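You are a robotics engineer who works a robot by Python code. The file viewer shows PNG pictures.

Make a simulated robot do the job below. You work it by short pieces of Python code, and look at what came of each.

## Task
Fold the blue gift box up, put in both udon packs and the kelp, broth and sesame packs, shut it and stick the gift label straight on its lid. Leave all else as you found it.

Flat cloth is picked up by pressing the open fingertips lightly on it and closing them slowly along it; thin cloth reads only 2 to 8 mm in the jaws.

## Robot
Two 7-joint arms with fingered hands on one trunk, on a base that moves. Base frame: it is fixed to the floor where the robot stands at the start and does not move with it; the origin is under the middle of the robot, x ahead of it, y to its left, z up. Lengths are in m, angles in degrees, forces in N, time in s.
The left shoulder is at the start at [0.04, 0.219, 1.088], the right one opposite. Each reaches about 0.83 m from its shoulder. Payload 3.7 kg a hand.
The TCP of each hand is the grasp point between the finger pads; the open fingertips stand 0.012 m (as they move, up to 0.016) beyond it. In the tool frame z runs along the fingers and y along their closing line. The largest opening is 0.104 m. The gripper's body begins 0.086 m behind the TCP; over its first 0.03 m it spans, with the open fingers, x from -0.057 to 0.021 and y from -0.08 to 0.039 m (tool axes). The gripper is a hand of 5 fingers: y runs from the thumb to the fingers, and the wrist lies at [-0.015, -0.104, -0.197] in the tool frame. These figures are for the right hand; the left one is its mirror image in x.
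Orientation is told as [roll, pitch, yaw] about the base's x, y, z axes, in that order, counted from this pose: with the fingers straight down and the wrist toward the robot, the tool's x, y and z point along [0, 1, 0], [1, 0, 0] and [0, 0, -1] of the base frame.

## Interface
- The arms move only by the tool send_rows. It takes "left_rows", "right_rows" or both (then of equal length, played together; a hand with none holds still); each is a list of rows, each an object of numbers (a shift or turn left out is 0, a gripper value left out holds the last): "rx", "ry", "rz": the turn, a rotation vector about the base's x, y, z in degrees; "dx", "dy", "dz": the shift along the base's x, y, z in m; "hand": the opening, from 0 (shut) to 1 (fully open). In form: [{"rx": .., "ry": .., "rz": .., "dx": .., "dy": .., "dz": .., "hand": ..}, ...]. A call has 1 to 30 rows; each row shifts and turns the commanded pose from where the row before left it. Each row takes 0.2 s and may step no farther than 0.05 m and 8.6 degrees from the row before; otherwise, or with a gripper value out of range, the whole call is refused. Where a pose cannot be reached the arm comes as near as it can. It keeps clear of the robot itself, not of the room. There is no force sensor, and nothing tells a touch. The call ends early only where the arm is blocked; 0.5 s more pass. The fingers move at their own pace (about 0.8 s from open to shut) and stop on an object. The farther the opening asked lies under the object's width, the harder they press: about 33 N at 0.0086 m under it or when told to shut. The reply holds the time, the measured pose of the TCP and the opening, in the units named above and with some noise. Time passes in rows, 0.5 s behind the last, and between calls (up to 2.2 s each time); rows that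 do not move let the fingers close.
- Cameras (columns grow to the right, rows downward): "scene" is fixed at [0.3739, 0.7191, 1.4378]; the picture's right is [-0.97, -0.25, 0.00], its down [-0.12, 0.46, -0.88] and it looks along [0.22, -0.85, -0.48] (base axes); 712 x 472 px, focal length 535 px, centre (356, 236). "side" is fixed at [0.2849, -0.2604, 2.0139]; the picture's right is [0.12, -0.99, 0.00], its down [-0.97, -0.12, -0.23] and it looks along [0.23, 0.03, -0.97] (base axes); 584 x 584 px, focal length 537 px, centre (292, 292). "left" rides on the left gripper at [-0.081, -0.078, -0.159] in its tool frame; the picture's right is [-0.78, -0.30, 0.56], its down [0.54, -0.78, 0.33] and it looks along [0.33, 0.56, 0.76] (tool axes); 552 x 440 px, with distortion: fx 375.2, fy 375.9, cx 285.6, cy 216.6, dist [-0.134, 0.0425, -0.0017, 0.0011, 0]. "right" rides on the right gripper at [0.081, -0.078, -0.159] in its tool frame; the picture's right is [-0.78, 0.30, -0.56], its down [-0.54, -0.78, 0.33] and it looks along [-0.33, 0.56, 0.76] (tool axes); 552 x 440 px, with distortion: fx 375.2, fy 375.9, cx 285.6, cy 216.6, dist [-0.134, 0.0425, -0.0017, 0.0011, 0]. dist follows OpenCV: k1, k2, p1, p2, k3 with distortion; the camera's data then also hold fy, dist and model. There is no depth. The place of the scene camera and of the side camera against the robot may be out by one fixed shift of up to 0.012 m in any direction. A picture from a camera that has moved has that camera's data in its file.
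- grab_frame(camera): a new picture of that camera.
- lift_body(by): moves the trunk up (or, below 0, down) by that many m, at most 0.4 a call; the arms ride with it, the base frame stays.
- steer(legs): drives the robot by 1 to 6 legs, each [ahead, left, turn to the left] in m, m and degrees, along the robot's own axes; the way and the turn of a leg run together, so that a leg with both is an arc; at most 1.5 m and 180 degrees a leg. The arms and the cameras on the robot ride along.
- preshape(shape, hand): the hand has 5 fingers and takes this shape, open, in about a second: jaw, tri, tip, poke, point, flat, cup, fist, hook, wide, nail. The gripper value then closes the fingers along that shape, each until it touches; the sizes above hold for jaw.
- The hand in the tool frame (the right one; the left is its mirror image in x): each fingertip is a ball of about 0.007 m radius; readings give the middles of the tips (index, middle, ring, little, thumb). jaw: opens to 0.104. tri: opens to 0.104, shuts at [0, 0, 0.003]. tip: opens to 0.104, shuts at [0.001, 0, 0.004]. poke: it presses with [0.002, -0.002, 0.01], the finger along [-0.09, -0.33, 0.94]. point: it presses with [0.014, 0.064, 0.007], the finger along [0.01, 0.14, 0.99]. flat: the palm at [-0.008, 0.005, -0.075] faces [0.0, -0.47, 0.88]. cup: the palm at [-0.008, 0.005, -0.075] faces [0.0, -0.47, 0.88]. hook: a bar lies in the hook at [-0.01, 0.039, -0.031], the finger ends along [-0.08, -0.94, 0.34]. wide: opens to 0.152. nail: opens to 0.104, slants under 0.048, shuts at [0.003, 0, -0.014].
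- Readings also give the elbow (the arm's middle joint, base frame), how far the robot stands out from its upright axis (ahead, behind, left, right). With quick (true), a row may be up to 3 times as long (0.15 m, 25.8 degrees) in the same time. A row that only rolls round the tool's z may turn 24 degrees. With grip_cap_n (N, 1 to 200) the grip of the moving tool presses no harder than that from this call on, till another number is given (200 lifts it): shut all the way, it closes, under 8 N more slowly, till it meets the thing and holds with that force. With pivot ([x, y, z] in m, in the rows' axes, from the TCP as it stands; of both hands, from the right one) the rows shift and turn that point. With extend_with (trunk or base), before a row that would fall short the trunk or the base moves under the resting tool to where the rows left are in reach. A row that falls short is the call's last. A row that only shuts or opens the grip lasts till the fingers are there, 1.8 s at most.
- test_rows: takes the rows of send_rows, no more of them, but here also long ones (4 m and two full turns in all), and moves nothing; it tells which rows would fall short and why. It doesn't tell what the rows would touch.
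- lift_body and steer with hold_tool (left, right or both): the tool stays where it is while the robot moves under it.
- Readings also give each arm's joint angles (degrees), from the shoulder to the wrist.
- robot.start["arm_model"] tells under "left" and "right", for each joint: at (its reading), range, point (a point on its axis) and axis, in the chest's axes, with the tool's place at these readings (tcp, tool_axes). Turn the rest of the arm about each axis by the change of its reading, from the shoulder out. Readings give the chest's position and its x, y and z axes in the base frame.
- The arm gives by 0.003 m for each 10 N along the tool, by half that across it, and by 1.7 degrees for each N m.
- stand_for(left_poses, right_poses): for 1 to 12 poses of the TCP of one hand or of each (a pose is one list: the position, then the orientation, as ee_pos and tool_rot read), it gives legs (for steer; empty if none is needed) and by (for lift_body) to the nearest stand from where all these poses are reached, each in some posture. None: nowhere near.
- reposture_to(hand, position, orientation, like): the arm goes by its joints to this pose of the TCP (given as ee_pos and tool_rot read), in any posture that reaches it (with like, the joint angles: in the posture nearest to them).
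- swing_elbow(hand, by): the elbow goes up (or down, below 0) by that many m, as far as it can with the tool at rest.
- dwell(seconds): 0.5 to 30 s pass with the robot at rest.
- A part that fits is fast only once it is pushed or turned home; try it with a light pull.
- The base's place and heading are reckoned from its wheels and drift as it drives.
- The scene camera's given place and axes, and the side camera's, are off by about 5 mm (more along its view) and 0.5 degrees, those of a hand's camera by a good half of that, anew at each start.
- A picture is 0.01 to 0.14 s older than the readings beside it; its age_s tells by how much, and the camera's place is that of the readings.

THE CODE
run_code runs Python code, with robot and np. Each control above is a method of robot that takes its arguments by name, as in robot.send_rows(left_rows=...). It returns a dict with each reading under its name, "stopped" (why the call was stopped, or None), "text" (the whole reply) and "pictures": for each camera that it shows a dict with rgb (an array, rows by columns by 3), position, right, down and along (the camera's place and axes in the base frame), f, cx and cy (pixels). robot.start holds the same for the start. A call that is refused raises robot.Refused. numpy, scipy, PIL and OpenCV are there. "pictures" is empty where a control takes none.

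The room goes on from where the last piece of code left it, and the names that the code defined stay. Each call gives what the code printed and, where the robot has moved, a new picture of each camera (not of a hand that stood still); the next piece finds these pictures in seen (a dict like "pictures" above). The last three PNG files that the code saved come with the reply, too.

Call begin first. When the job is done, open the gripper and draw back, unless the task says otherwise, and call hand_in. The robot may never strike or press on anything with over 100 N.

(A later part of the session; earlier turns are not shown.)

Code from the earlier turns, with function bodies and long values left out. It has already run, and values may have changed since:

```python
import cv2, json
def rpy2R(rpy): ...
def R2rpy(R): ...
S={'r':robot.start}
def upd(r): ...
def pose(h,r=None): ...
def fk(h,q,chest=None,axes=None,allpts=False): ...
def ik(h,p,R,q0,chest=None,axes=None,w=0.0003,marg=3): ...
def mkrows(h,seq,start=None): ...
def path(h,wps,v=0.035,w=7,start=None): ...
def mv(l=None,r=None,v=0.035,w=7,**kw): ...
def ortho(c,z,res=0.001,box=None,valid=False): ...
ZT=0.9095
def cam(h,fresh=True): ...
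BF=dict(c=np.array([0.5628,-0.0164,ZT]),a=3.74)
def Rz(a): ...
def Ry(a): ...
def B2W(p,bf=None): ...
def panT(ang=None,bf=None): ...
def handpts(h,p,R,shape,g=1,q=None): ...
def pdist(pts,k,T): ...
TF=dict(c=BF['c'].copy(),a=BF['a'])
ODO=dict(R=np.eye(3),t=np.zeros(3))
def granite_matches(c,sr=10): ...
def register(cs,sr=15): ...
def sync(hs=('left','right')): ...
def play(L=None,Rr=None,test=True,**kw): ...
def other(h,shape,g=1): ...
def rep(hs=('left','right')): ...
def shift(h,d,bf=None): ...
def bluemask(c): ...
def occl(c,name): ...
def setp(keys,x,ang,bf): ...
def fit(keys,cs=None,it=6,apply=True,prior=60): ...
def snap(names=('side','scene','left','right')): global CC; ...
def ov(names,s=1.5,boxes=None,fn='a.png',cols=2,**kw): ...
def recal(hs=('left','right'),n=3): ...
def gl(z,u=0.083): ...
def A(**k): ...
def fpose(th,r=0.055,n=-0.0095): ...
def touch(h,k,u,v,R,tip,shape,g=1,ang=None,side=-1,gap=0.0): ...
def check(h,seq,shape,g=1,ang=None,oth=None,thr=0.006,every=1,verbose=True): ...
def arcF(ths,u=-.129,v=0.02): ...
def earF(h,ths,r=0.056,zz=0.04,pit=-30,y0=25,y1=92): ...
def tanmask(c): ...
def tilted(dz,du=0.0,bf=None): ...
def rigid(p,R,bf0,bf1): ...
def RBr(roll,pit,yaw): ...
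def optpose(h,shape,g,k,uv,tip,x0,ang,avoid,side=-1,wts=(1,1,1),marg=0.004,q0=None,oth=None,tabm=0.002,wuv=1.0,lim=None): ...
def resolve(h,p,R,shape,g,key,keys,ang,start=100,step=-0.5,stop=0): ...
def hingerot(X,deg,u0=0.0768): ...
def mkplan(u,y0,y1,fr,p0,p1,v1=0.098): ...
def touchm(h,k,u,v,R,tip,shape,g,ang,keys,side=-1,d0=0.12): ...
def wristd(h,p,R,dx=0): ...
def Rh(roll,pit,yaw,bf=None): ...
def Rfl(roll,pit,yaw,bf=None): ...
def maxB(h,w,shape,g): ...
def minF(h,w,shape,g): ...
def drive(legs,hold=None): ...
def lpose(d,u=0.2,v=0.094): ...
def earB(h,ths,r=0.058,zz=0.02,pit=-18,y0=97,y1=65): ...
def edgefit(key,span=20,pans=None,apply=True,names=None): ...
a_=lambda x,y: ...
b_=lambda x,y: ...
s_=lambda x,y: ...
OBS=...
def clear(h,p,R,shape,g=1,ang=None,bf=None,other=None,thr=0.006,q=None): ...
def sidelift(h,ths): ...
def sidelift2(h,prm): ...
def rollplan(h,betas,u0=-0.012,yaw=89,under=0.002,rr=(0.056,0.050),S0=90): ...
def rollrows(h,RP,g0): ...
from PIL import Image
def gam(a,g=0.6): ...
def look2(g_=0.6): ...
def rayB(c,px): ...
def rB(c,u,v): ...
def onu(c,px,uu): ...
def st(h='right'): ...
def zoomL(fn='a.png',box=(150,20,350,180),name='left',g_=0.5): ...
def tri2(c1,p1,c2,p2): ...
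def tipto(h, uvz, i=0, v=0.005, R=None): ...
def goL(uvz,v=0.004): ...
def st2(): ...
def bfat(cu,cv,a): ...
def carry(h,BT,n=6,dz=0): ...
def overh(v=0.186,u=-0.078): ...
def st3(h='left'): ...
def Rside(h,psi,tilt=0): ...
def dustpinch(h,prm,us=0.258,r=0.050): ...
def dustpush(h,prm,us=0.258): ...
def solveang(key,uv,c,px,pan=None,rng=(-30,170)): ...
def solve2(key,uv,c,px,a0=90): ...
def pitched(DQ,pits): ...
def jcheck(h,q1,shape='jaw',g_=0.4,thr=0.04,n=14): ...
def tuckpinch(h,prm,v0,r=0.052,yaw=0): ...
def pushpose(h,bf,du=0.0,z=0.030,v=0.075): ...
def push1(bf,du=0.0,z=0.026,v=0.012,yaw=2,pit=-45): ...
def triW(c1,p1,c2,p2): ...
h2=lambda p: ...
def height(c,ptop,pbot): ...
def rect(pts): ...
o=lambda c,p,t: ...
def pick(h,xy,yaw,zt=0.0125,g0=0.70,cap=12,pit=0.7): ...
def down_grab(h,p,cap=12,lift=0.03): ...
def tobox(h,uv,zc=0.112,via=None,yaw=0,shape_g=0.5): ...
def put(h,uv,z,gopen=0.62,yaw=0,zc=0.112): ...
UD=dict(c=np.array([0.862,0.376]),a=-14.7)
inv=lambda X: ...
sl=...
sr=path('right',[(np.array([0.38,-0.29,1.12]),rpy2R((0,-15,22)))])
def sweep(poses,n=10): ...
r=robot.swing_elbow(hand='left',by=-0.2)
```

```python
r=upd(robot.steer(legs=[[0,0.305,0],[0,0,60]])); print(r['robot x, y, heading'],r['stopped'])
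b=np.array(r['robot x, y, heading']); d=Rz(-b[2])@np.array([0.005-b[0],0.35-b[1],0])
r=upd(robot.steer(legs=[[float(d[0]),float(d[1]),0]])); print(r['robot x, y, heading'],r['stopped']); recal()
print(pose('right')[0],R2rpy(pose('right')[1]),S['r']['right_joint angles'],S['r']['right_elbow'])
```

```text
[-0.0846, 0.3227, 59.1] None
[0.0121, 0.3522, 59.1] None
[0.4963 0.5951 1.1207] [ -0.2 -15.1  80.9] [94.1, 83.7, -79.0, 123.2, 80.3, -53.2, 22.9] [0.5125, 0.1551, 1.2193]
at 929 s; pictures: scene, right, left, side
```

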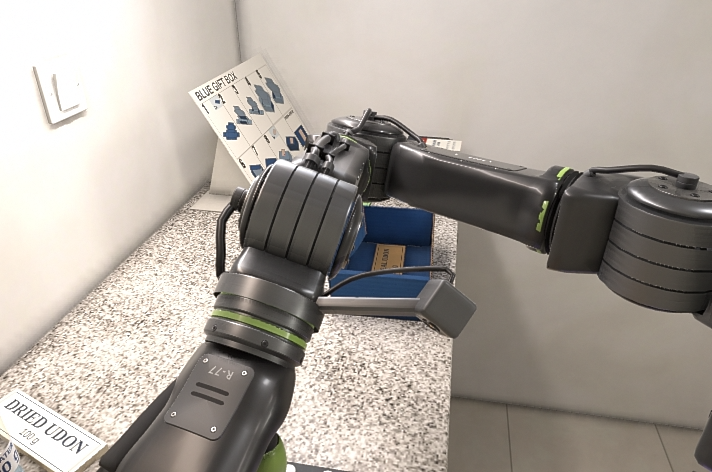

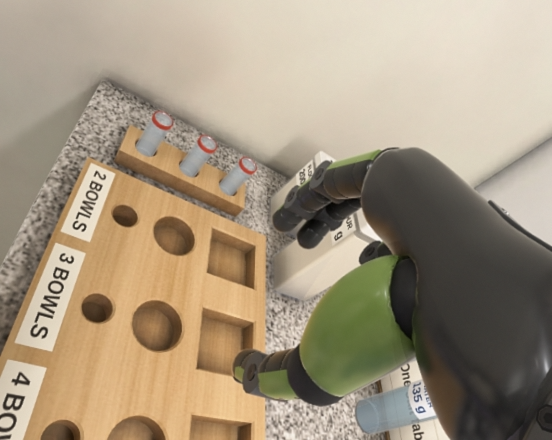

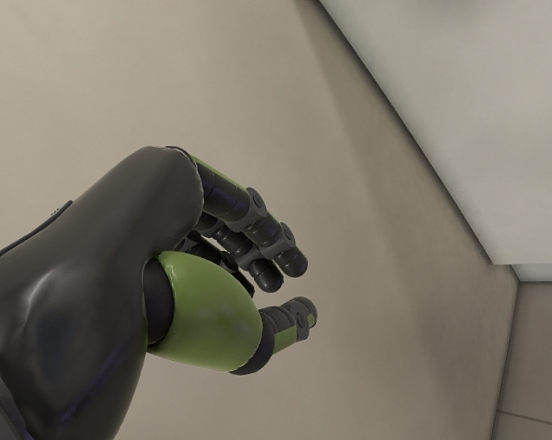

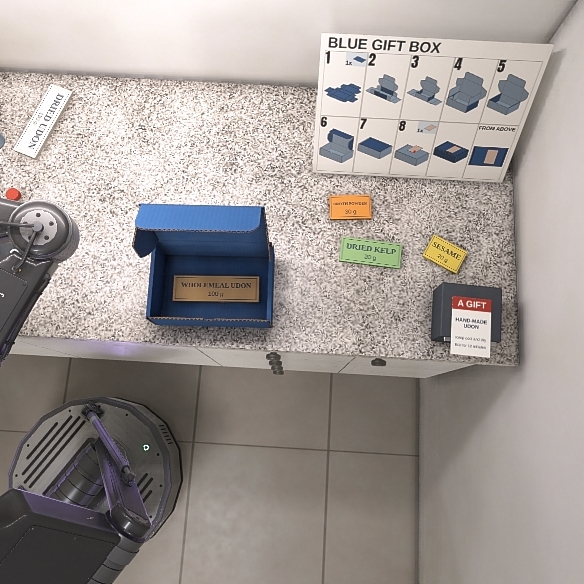

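```python
Ru=Rz(UD['a'])@Ry(-17)@Rz(90)@rpy2R((0,0,0)); X=np.r_[UD['c'],ZT+0.013]
sr=path('right',[(np.array([0.62,0.46,1.16]),rpy2R((5,-12,78))),(np.array([0.74,0.36,1.12]),Ru),(X+[-0.01,-0.035,0.10],Ru,0.72)],v=0.025)
check('right',sr,'jaw',0.72,thr=0.06)
q=np.array(S['r']['right_joint angles'])
for e in sr[::3]:
    q,er=ik('right',e[0],e[1],q,marg=1); print(fk('right',q,allpts=True)[2][3].round(2),end=' ')
print(robot.test_rows(right_rows=mkrows('right',sr[:30]))['text'][:150])
```

```text
right n 21 ik err 0.0 q end [ 85.  86. -84.  51. 112. -56. -63.] {'T': (54.1, 'arm', 7)}
[0.51 0.14 1.22] [0.49 0.11 1.22] [0.48 0.09 1.22] [0.47 0.08 1.22] [0.47 0.08 1.22] [0.47 0.09 1.22] [0.49 0.11 1.22] every row is in reach
right fingertips at the last pose, as now bent (base frame): [[0.855, 0.382, 1.016], [0.872, 0.377, 1.021], [0.858, 0.333, 1.083
at 929 s; pictures: scene, side
```

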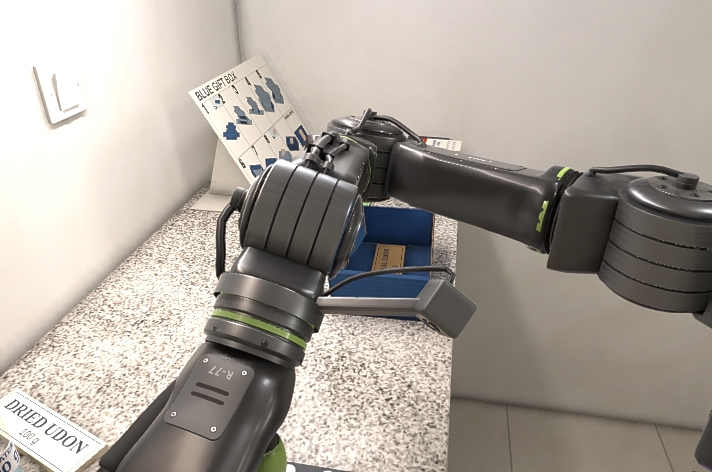

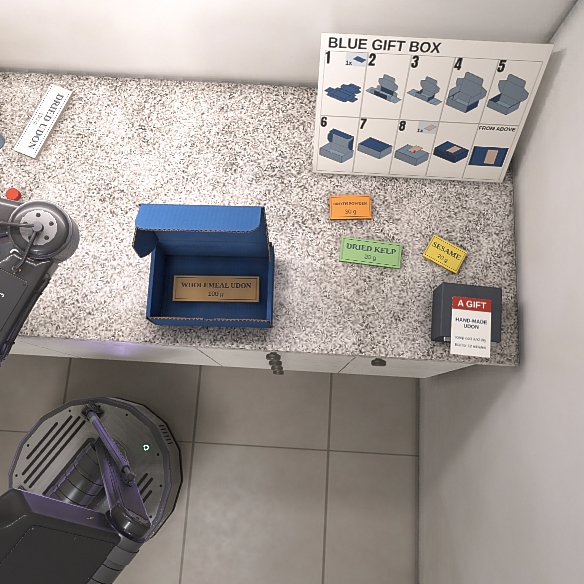

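```python
play(Rr=sr[:9]); print(S['r']['right_elbow'])
play(Rr=sr[9:]); print(S['r']['right_elbow'],S['r']['right_joint angles']); recal(('right',))
cA=cam('right'); Image.fromarray(cA['rgb']).resize((1104,880),Image.BICUBIC).save('a.png')
im=ortho(cA,ZT+0.013,0.0005,(0.70,1.02,0.25,0.57)); Image.fromarray(im).save('b.png')
```

```text
[0.4744, 0.0834, 1.2166]
[0.5093, 0.1475, 1.2106] [81.5, 86.5, -79.8, 53.0, 110.3, -56.4, -62.2]
at 936 s; pictures: scene, right, side, a.png, b.png
```

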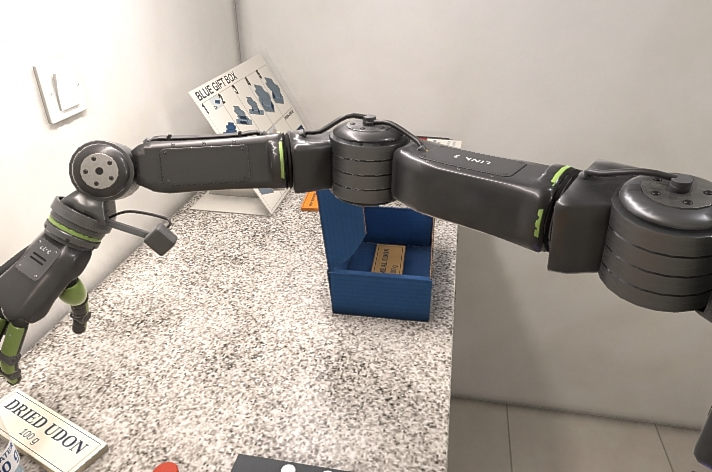

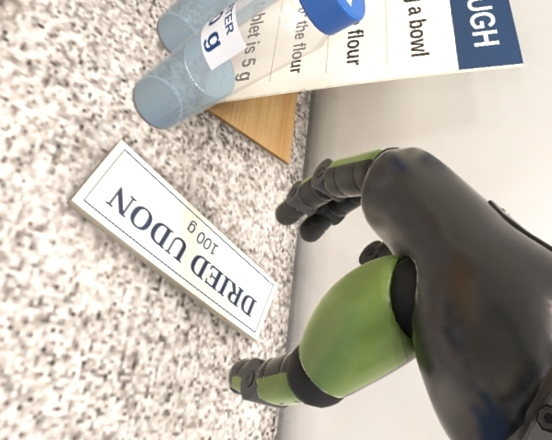

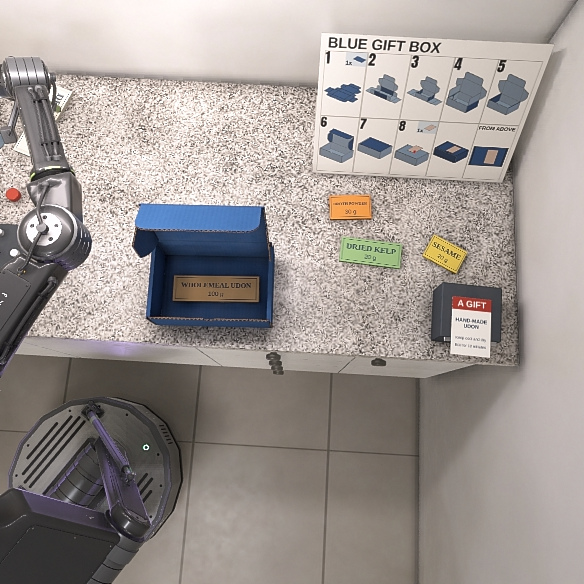

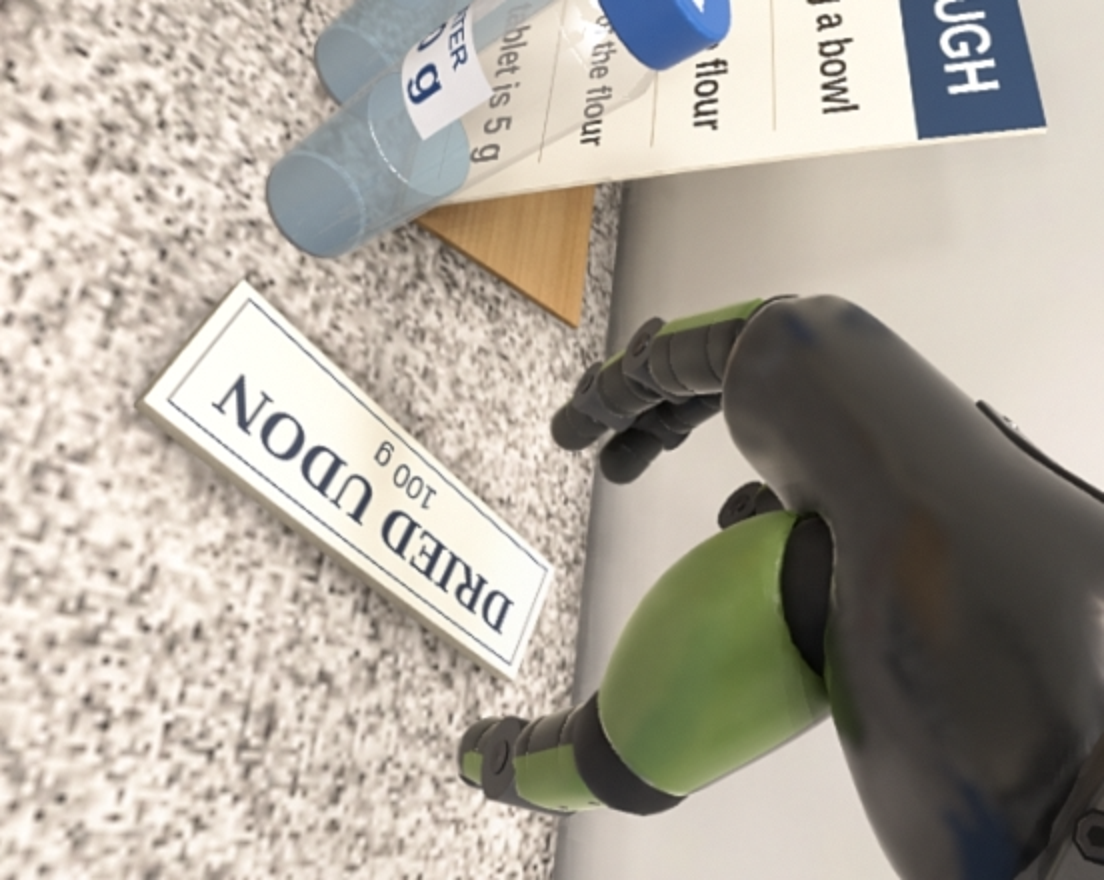

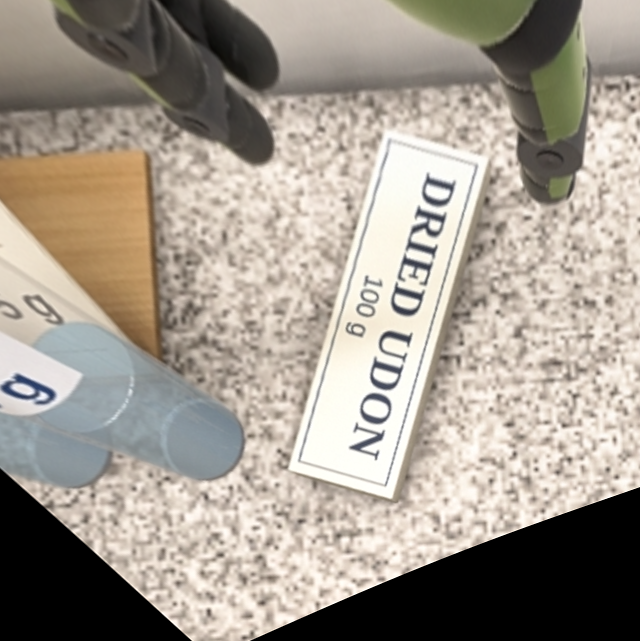

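```python
X=np.array([0.8633,0.3754,ZT+0.0128])
for pit in (8,11,14):
    Ru=Rz(-15.9)@Ry(-pit)@Rz(90)@Ry(0.7)@rpy2R((0,0,0))
    q,er=ik('right',X,Ru,np.array(S['r']['right_joint angles']),marg=1); print(pit,q.round(0),round(er,4),clear('right',X,Ru,'jaw',0.72,q=q,thr=0.03))
Ru=Rz(-15.9)@Ry(-11)@Rz(90)@Ry(0.7)@rpy2R((0,0,0)); X=X+Rz(-15.9)@np.array([-0.002,0,0])
sr=path('right',[(X+[0,0,0.05],Ru),(X+[0,0,0.016],Ru)],v=0.015); check('right',sr,'jaw',0.72,thr=0.03)
print(robot.test_rows(right_rows=mkrows('right',sr+[(X,Ru)]))['text'][:100])
play(Rr=sr); rep(['right']); zoomL('a.png',(0,40,450,440),'right',0.9)
```

```text
8 [ 72.  61. -72.   8. 122. -64. -82.] 0.0007 {'table': (0.4, 'i2'), '!udonL': (-8.0, 'th2')}
11 [ 68.  70. -75.  27. 124. -56. -75.] 0.0 {'table': (0.1, 'i2'), '!udonL': (-8.0, 'th2')}
14 [ 67.  73. -78.  36. 124. -50. -72.] 0.0 {'table': (-0.1, 'i2'), '!udonL': (-8.0, 'th2')}
right n 8 ik err 0.0 q end [ 71.  72. -79.  31. 123. -55. -72.] {'table': (16.1, 'i2', 7), '!udonL': (1.6, 'i2', 7)}
every row is in reach
right fingertips at the last pose, as now bent (base frame): [[0.866, 0.42, 0.
   right err [-0.1 -2.   2. ] tipz [25.4 28.7 90.4 98.3 28.1] w 0.0746
at 939 s; pictures: scene, right, side, a.png
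```

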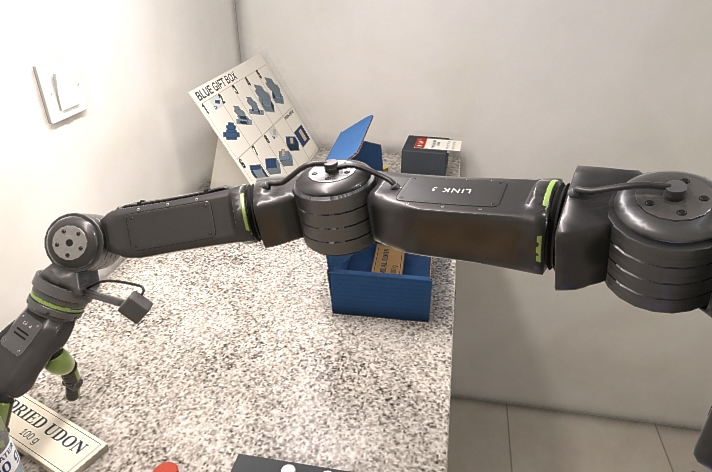

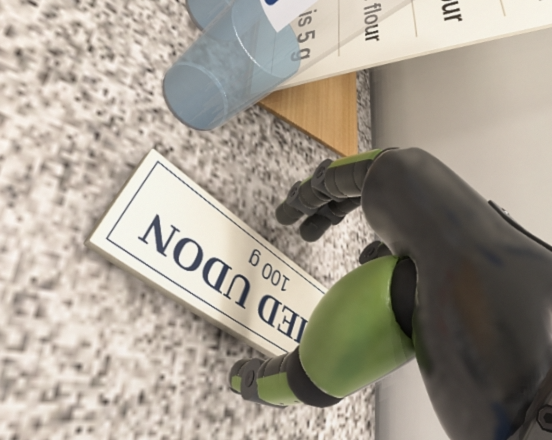

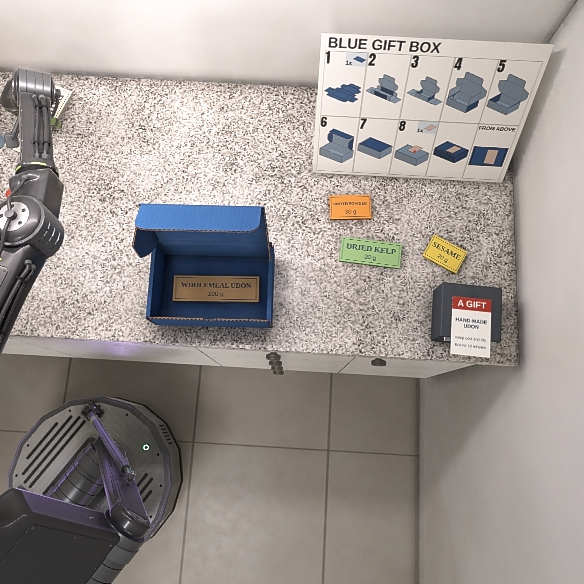

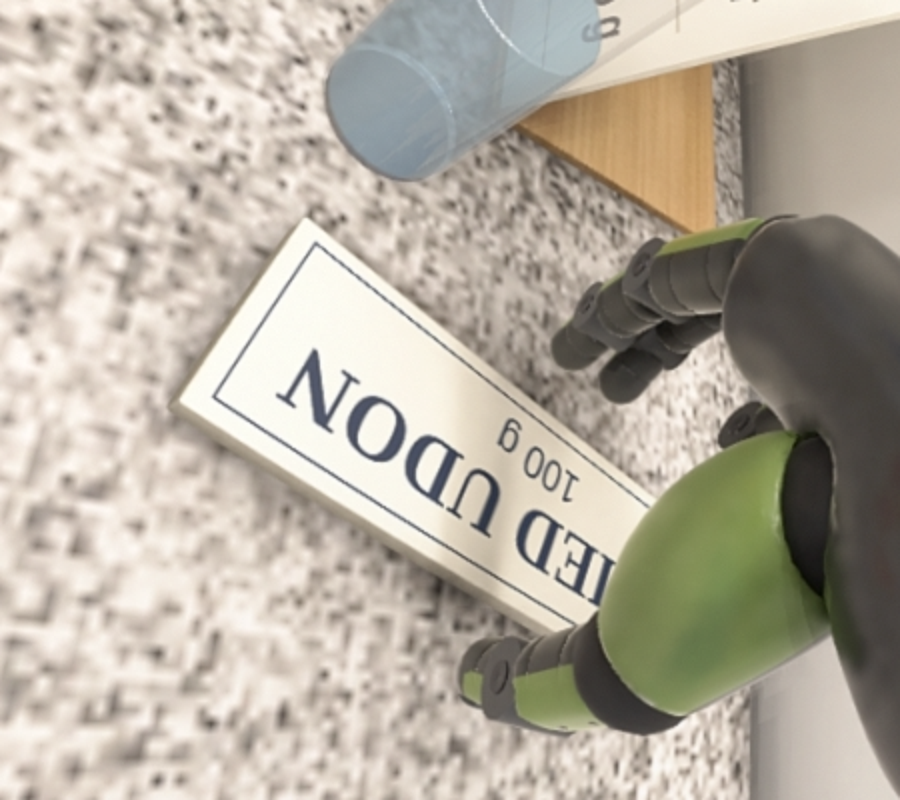

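```python
down_grab('right',X,cap=14)
zoomL('a.png',(0,40,450,440),'right',0.9)
```

```text
right err [ 0.6 -1.5  2.7] tipz [ 8.3 11.6 73.1 81.  10.5] w 0.0742
   right err [-0.6  1.3  2.7] tipz [ 9.1 10.3 79.3 85.3 10.1] w 0.0493
   right err [-0.2 -2.2 -0.3] tipz [ 34.2  37.4 108.9 117.3  37.3] w 0.0486
at 943 s; pictures: scene, right, side, a.png
```

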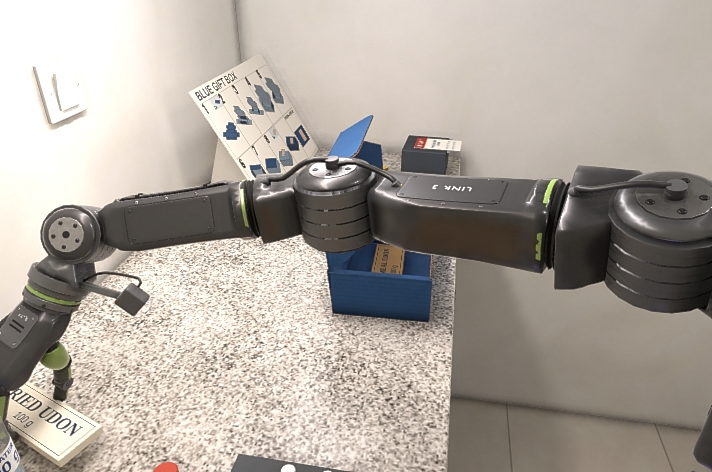

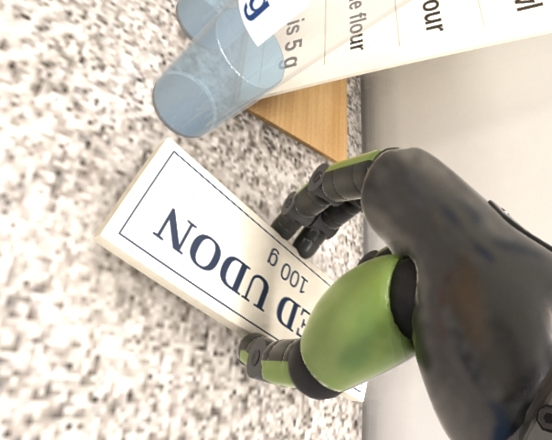

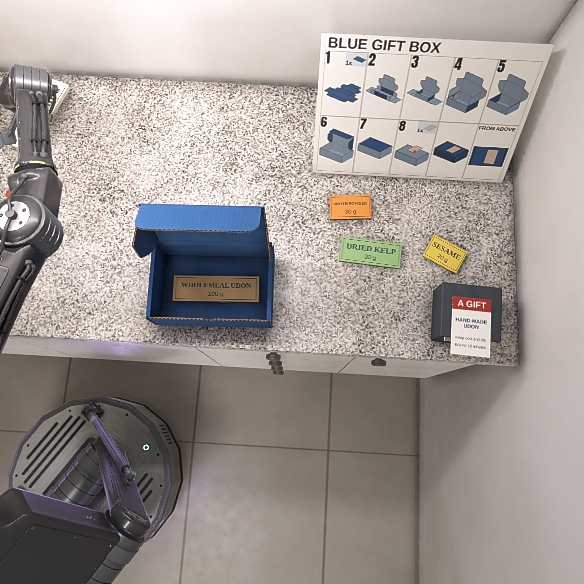

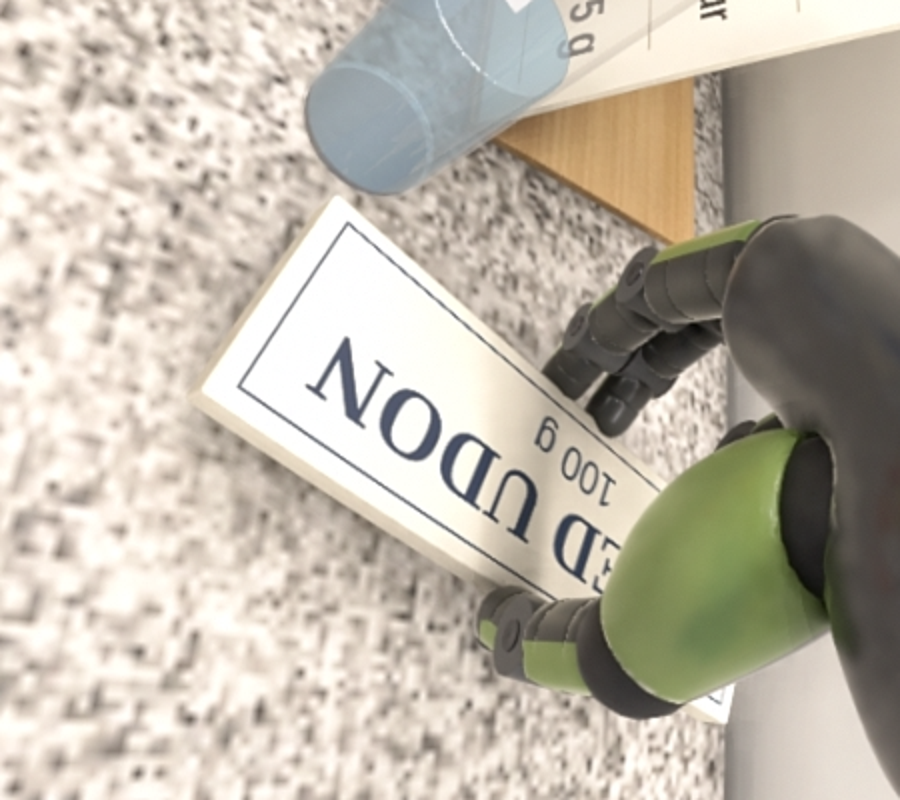

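```python
Rrel=Ry(-11)@Rz(90)@Ry(0.7)@rpy2R((0,0,0))   # hand for a level pack whose long axis has yaw 0
sr=path('right',[(np.array([0.85,0.32,0.99]),Ru),(np.array([0.74,0.31,1.09]),Ru),(np.array([0.62,0.42,1.13]),Rz(-12)@Rrel),(np.array([0.52,0.56,1.11]),Rz(-8)@Rrel)],v=0.018,w=4)
check('right',sr,'jaw',0.5,thr=0.06); play(Rr=sr[:12]); print(S['r']['right_elbow']); play(Rr=sr[12:]); rep(['right']); print(S['r']['right_elbow'],S['r']['right_joint angles'])
sweep([(-0.08,0.31,59),(-0.08,0.31,0),(-0.08,0.0,0)])
```

```text
right n 33 ik err 0.0 q end [ 73.  77. -52. 120.  77. -79.  15.] {'table': (37.8, 'i2', 0), 'T': (52.0, 'arm', 8)}
[0.4553, 0.0629, 1.2325]
   right err [ 0.6 -1.7  0.8] tipz [194.9 197.9 269.8 278.  198.2] w 0.0487
[0.5253, 0.1874, 1.2105] [77.7, 77.7, -57.0, 120.6, 77.5, -77.9, 16.1]
{('right', 'rack'): (0.078, [-0.08, 0.31, 52.44]), ('right', 'Dl'): (0.059, [-0.08, 0.31, 13.11]), ('left', 'counter'): (0.071, [-0.08, 0.31, 0.0])}
at 952 s; pictures: scene, right, side
```

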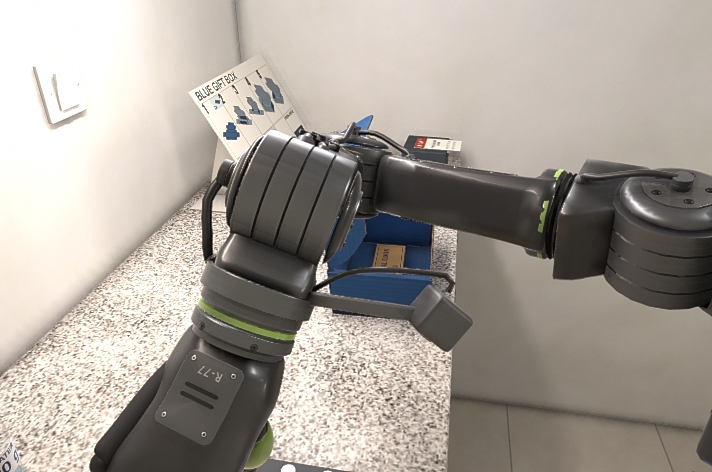

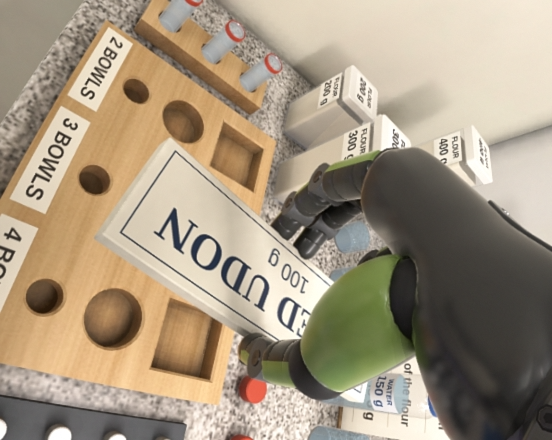

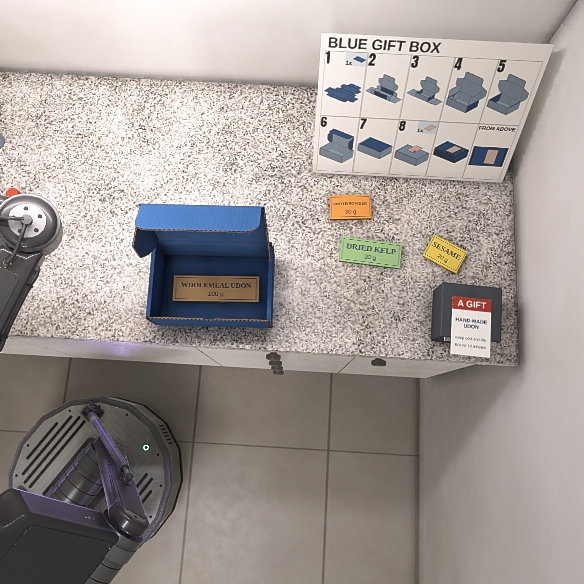

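```python
import inspect
r=upd(robot.steer(legs=[[-0.0833,0.0574,0],[0,0,-59.1]]));print(r['robot x, y, heading'],r['stopped'])
recal(); rep(['left','right'])
```

```text
[-0.0828, 0.3083, 1.3] None
   left err [0. 0. 0.] tipz [-107.2 -107.1 -103.2  -91.2 -116.6] w 0.011
   right err [0. 0. 0.] tipz [195.  198.  269.9 278.2 198.3] w 0.0486
at 957 s; pictures: scene, right, left, side
```

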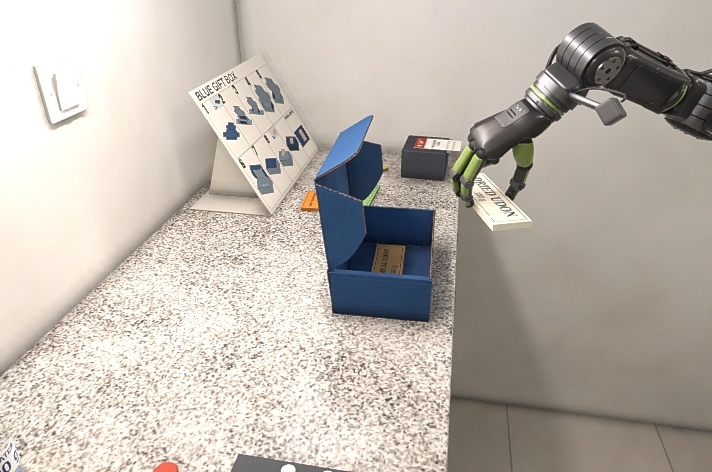

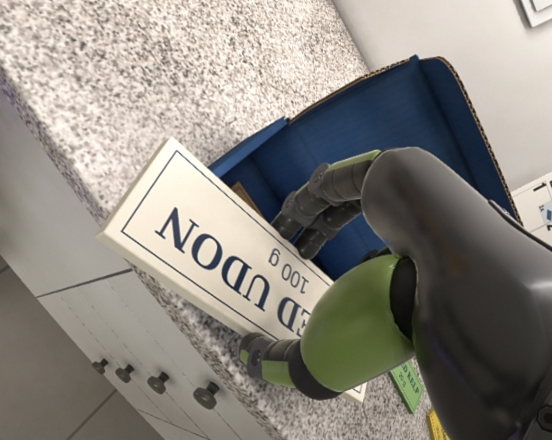

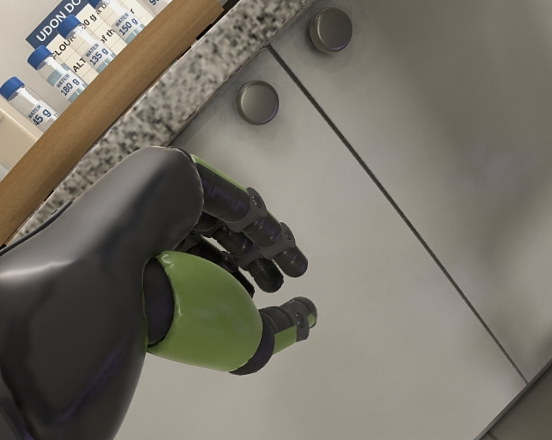

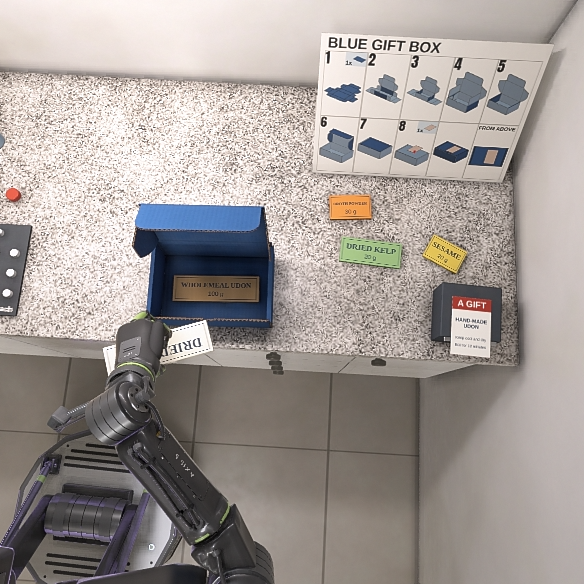

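```python
r=upd(robot.steer(legs=[[0.0,-0.27,-1.3]]));print(r['robot x, y, heading'],r['stopped'])
recal(); rep(['left','right'])
print(r['text'])
```

```text
[-0.084, 0.0405, 0.1] None
   left err [ 0.  0. -0.] tipz [-107.  -106.9 -103.   -91.  -116.4] w 0.011
   right err [0.  0.1 0. ] tipz [195.2 198.2 270.  278.3 198.4] w 0.0486
t: 959.9
left_ee_pos: [0.2274, 0.3075, 0.8015]
left_tool_rot: [0.1, -25.2, -19.9]
left_gripper_width: 0.011
left_shape: jaw
left_fingertips: [[-0.0055, 0.0119, 0.004], [0.0108, 0.012, 0.004], [0.0278, 0.0123, -0.0001], [0.042, 0.0151, -0.012], [0.0001, -0.0133, 0.0026]]
left_joint angles: [-44.5, 56.7, -7.8, 123.3, -44.8, -13.9, 84.9]
left_elbow: [-0.1499, 0.5202, 1.0746]
right_ee_pos: [0.361, -0.2926, 1.1107]
right_tool_rot: [-10.7, 0.7, 22.7]
right_gripper_width: 0.0486
right_shape: tri
right_fingertips: [[0.0088, 0.0328, 0.0044], [-0.0097, 0.0326, 0.0049], [-0.0243, -0.0039, -0.0651], [-0.0367, -0.0057, -0.0711], [0.0001, -0.0315, 0.0035]]
right_joint angles: [77.7, 77.7, -57.0, 120.6, 77.5, -77.9, 16.1]
right_elbow: [0.0434, -0.4902, 1.2128]
trunk travel left (down, up): [-0.454, 0.017]
robot x, y, heading: [-0.084, 0.0405, 0.1]
stands out: [0.506, 0.304, 0.561, 0.598]
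chest position: [-0.0803, 0.0363, 1.2171]
chest axes: [[1.0, 0.0029, -0.0004], [-0.0029, 1.0, 0.0011], [0.0004, -0.0011, 1.0]]
at 961 s; pictures: scene, right, left, side
```

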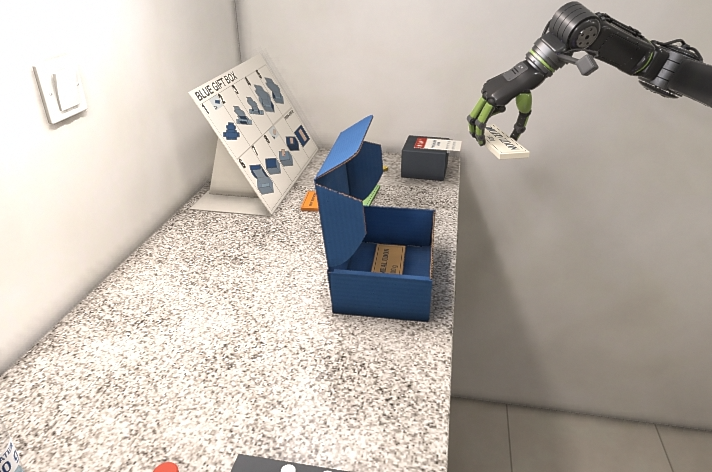

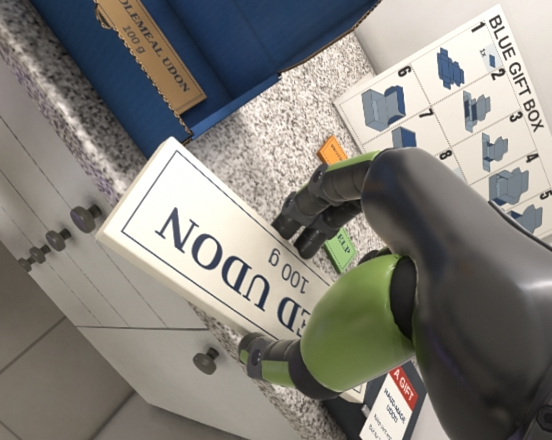

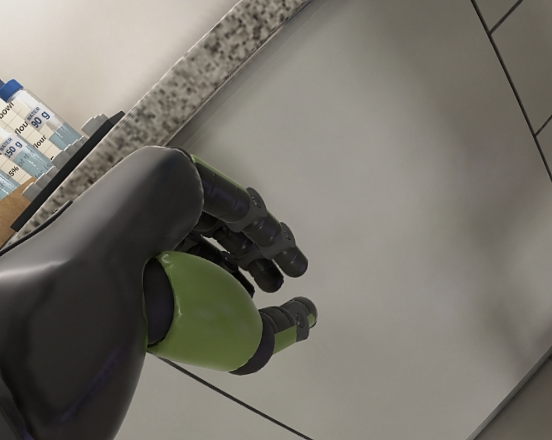

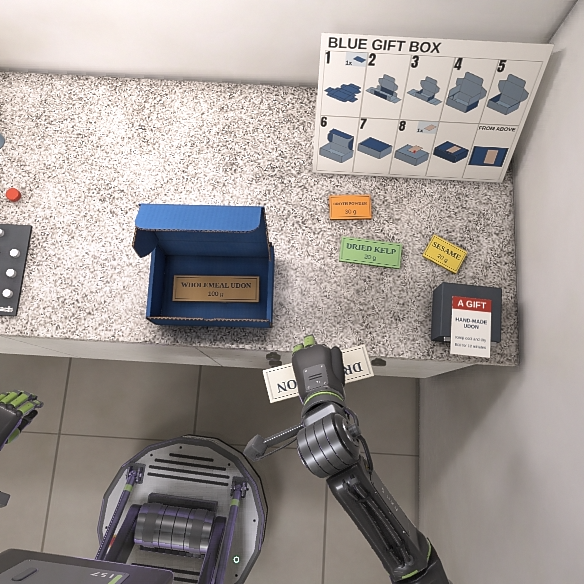

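```python
Lw=[(np.array([0.235,0.3075,0.98]),None),(np.array([0.28,0.30,1.07]),rpy2R((0,-30,-25)))]
sL=path('left',Lw,v=0.035,w=6)
print(robot.test_rows(left_rows=mkrows('left',sL))['text'])
check('left',sL,'jaw',0.1,thr=0.05)
```

```text
left hand would fall short: row 5, 6, 7, 8 (row 5: joint 1, 4 at its end (1 is at the shoulder); short by 0.02 m and 0.0 degrees; the last pose is in reach with the trunk moved by -0.15 m; with extend_with the robot looks for a place from which the rows are in reach)
left fingertips at the last pose, as now bent (base frame): [[0.289, 0.29, 1.072], [0.296, 0.305, 1.072], [0.303, 0.321, 1.076], [0.305, 0.336, 1.087], [0.272, 0.305, 1.06]]
left n 9 ik err 0.0256 q end [-65.  71.  62. 143.  69. -28.  16.] {}
at 961 s; pictures: scene, side
```

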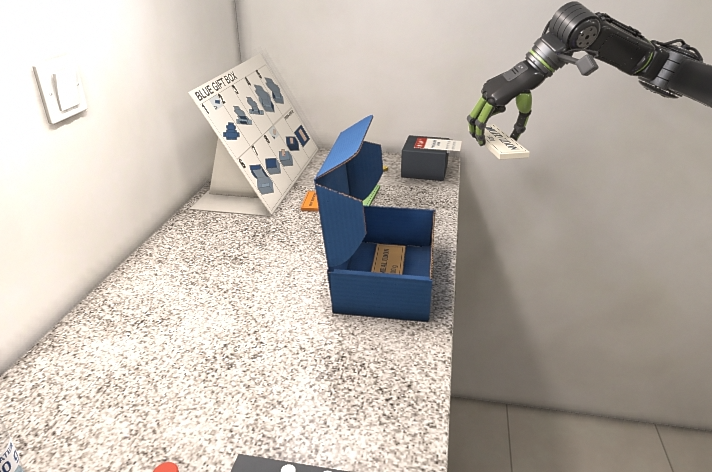

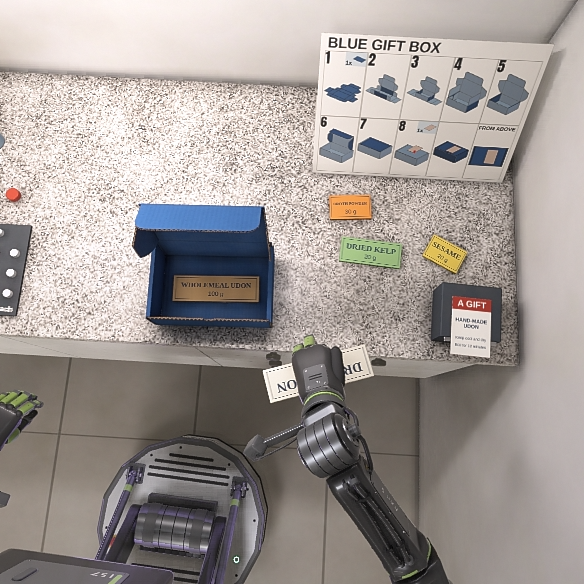

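```python
for Lw in ([(np.array([0.29,0.3075,0.90]),rpy2R((0,-15,-20))),(np.array([0.33,0.30,0.98]),rpy2R((0,-10,-20))),(np.array([0.38,0.28,1.06]),rpy2R((0,-10,-20)))],
           [(np.array([0.28,0.3075,0.90]),rpy2R((0,-10,-15))),(np.array([0.31,0.29,0.98]),rpy2R((0,0,-10))),(np.array([0.36,0.27,1.04]),rpy2R((0,0,-10)))]):
    sL=path('left',Lw,v=0.035,w=6)
    print(robot.test_rows(left_rows=mkrows('left',sL))['text'])
    check('left',sL,'jaw',0.1,thr=0.08)
```

```text
every row is in reach
left fingertips at the last pose, as now bent (base frame): [[0.39, 0.27, 1.058], [0.396, 0.286, 1.058], [0.402, 0.302, 1.062], [0.407, 0.315, 1.074], [0.369, 0.284, 1.054]]
left n 10 ik err 0.0 q end [ 42.  62. -28. 127.  60. -75.  29.] {'table': (42.5, 'r1', 4)}
every row is in reach
left fingertips at the last pose, as now bent (base frame): [[0.371, 0.262, 1.035], [0.374, 0.279, 1.035], [0.378, 0.296, 1.039], [0.383, 0.309, 1.051], [0.348, 0.272, 1.036]]
left n 10 ik err 0.0 q end [ 46.  53. -31. 128.  54. -94.  40.] {'table': (53.5, 'r1', 4)}
at 961 s; pictures: scene, side
```

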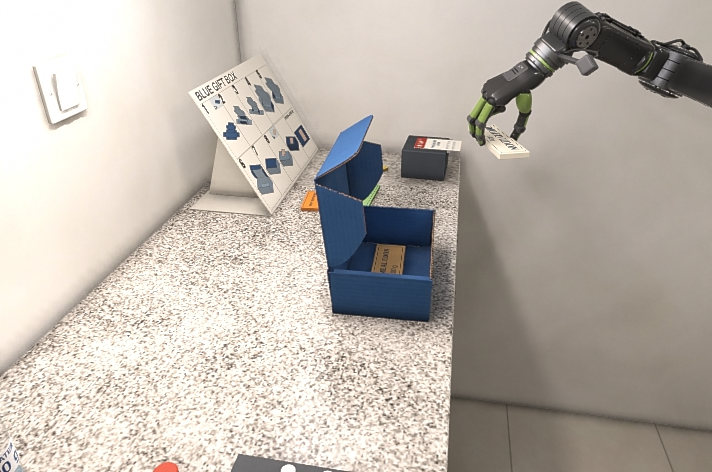

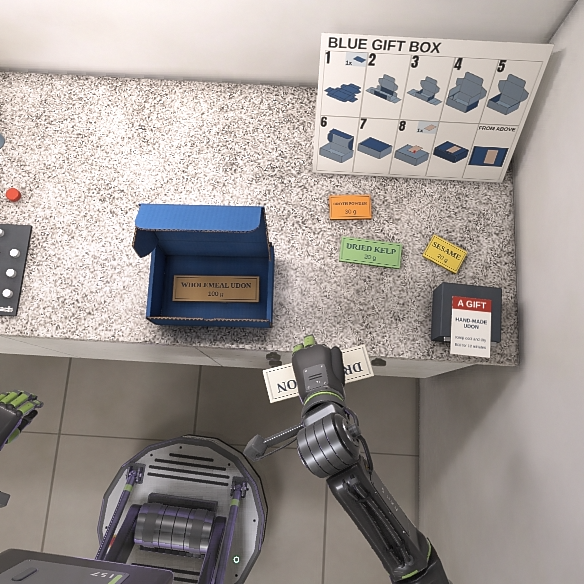

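```python
Lw=[(np.array([0.28,0.3075,0.90]),rpy2R((0,-10,-15))),(np.array([0.32,0.29,0.98]),rpy2R((0,-5,-15))),(np.array([0.38,0.25,1.06]),rpy2R((0,-8,-20)))]
Rplace=Rz(BF['a']-90)@Rrel
print(R2rpy(Rplace))
mv(l=Lw,v=0.03,w=5)
mv(r=[(np.array([0.41,-0.29,1.07]),Rplace)],v=0.012,w=2.5)
robot.dwell(seconds=0.5); recal()
register([cam('left'),cam('right'),cam('left'),cam('right')],sr=18)
snap(); fit(['x','y','a','L'],apply=False); print(S['r']['left_joint angles'],S['r']['right_joint angles'])
```

```text
[-11.0008   0.6871   6.4849]
Traceback (most recent call last):
  File "code18", line 31, in register
    for uv,X in granite_matches(c,sr): A.append(X);Bm.append(onz(c,uv[0],uv[1],ZT))
                ~~~~~~~~~~~~~~~^^^^^^
  File "code18", line 12, in granite_matches
    co=xcam(c,ODO['R'].T,-ODO['R'].T@ODO['t']);g,good=prep(co,ZT);hw=18;out=[]
                                                      ~~~~^^^^^^^
  File "code9", line 19, in prep
    im,v=ortho(c,z,valid=True);f=im.astype(np.float32)
         ~~~~~^^^^^^^^^^^^^^^^
  File "code9", line 5, in ortho
    xs=np.arange(x1,x0,-res);ys=np.arange(y1,y0,-res)
ValueError: The truth value of an array with more than one element is ambiguous. Use a.any() or a.all()
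at 969 s; pictures: scene, right, left, side
```

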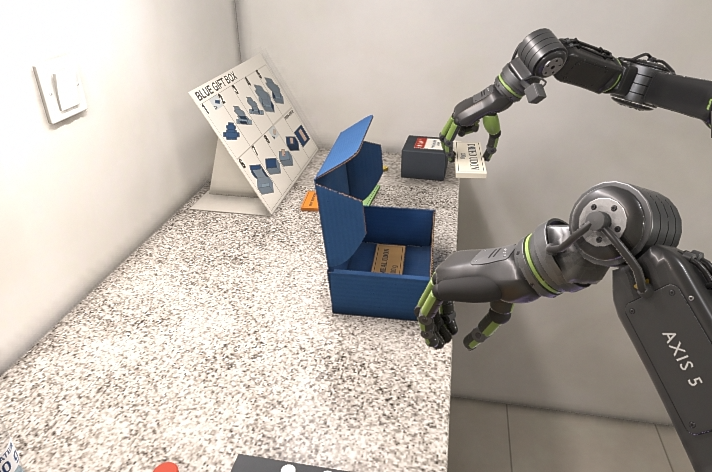

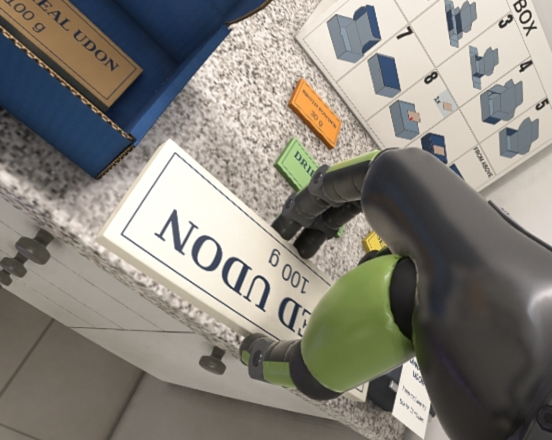

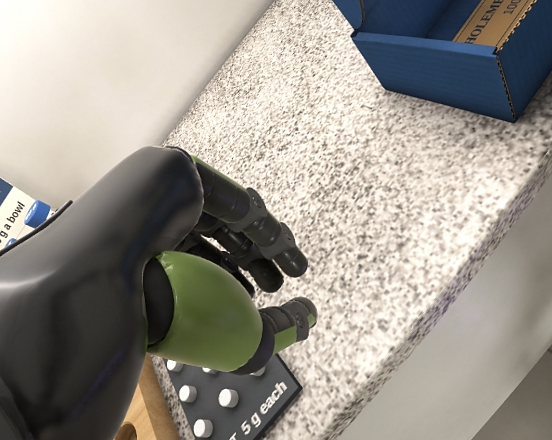

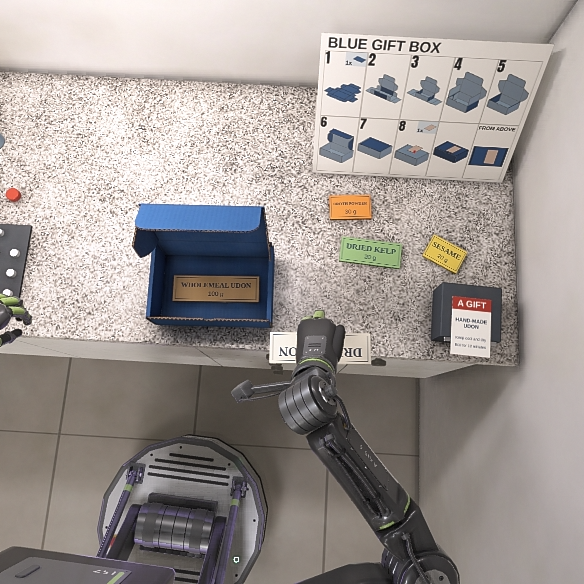

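```python
X0=0.38
register([cam('left'),cam('right'),cam('left'),cam('right')],sr=20)
snap(); fit(['x','y','a','L'],apply=False); print(S['r']['left_joint angles'],S['r']['right_joint angles'])
print(BF,TF)
```

```text
n 267 res mm 0.73 x [-0.0016 -0.0058  0.0177]
shift at box mm [5.7 1.  0. ]
fit {'x': -0.4, 'y': 1.1, 'a': -0.1, 'L': -2.3} med px 0.71 | box in counter frame [-37.6 -53.1   0. ] 2.31
[46.3, 53.7, -29.2, 127.4, 56.7, -84.7, 31.6] [75.6, 67.9, -60.8, 115.0, 62.0, -83.0, 32.9]
{'c': array([ 0.5287, -0.0693,  0.9095]), 'a': np.float64(7.140122281900022), 'p': 0, 'r': 0} {'c': array([ 0.5614, -0.0122,  0.9095]), 'a': np.float64(4.75607662084494)}
at 969 s; pictures: none, as the robot has not moved
```

```python
from PIL import Image
p,R=pose('right'); zt=p[2]+0.001
ims=[]
for n in ('side','right','scene'):
    im=ortho(CC[n],zt,0.0005,(p[0]-0.06,p[0]+0.06,p[1]-0.13,p[1]+0.13)).copy()
    cv2.drawMarker(im,(260,120),(255,0,0),cv2.MARKER_CROSS,20,1)
    ims.append(im)
Image.fromarray(cv2.resize(np.vstack(ims),None,fx=1.6,fy=1.6,interpolation=cv2.INTER_CUBIC)).save('a.png'); print(p,R2rpy(R))
```

```text
[ 0.4105 -0.291   1.0689] [-10.9   0.8   6.9]
at 969 s; pictures: a.png
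```

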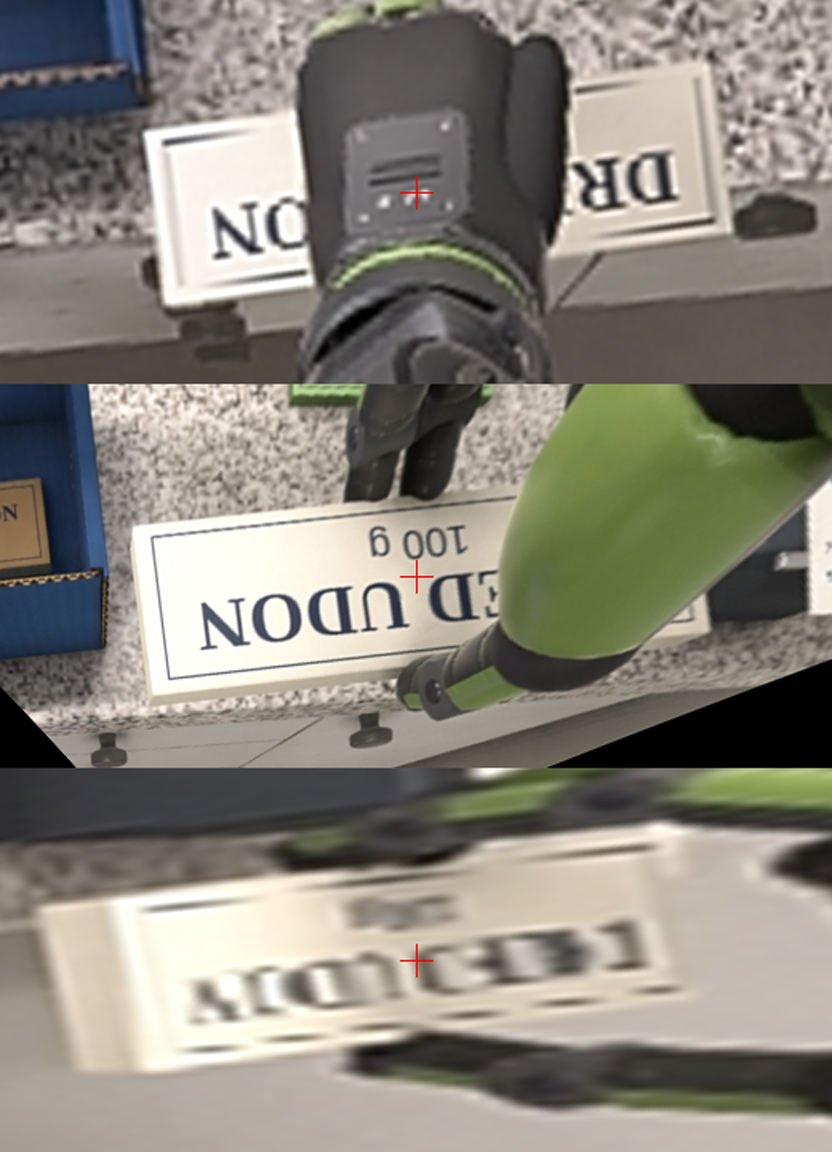

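```python
Rplace=Rz(BF['a']-90)@Rrel
wps=[(B2W((-0.085,-0.20,0.125)),Rplace),(B2W((-0.06,0.0,0.115)),Rplace),(B2W((-0.004,0.002,0.112)),Rplace)]
s=path('right',wps,v=0.016,w=3); check('right',s,'jaw',0.5,thr=0.02)
s2=path('right',[(B2W((0.002,0.002,0.030)),Rplace)],v=0.01,start=s[-1][:2]); check('right',s+s2,'jaw',0.62,thr=0.02)
print(robot.test_rows(right_rows=mkrows('right',s))['text'])
```

```text
right n 22 ik err 0.0 q end [ 79.  24. -71.  86.  44. -86.  45.] {}
right n 31 ik err 0.0 q end [ 71.  24. -75.  82.  38. -78.  47.] {'L': (13.0, 'm0', 29), 'B': (11.3, 'm0', 30), 'base': (15.0, 'i2', 30), 'table': (17.2, 'i2', 30)}
every row is in reach
right fingertips at the last pose, as now bent (base frame): [[0.555, -0.056, 1.016], [0.556, -0.073, 1.019], [0.521, -0.08, 1.09], [0.521, -0.09, 1.098], [0.492, -0.073, 1.019]]
at 969 s; pictures: scene, side
```

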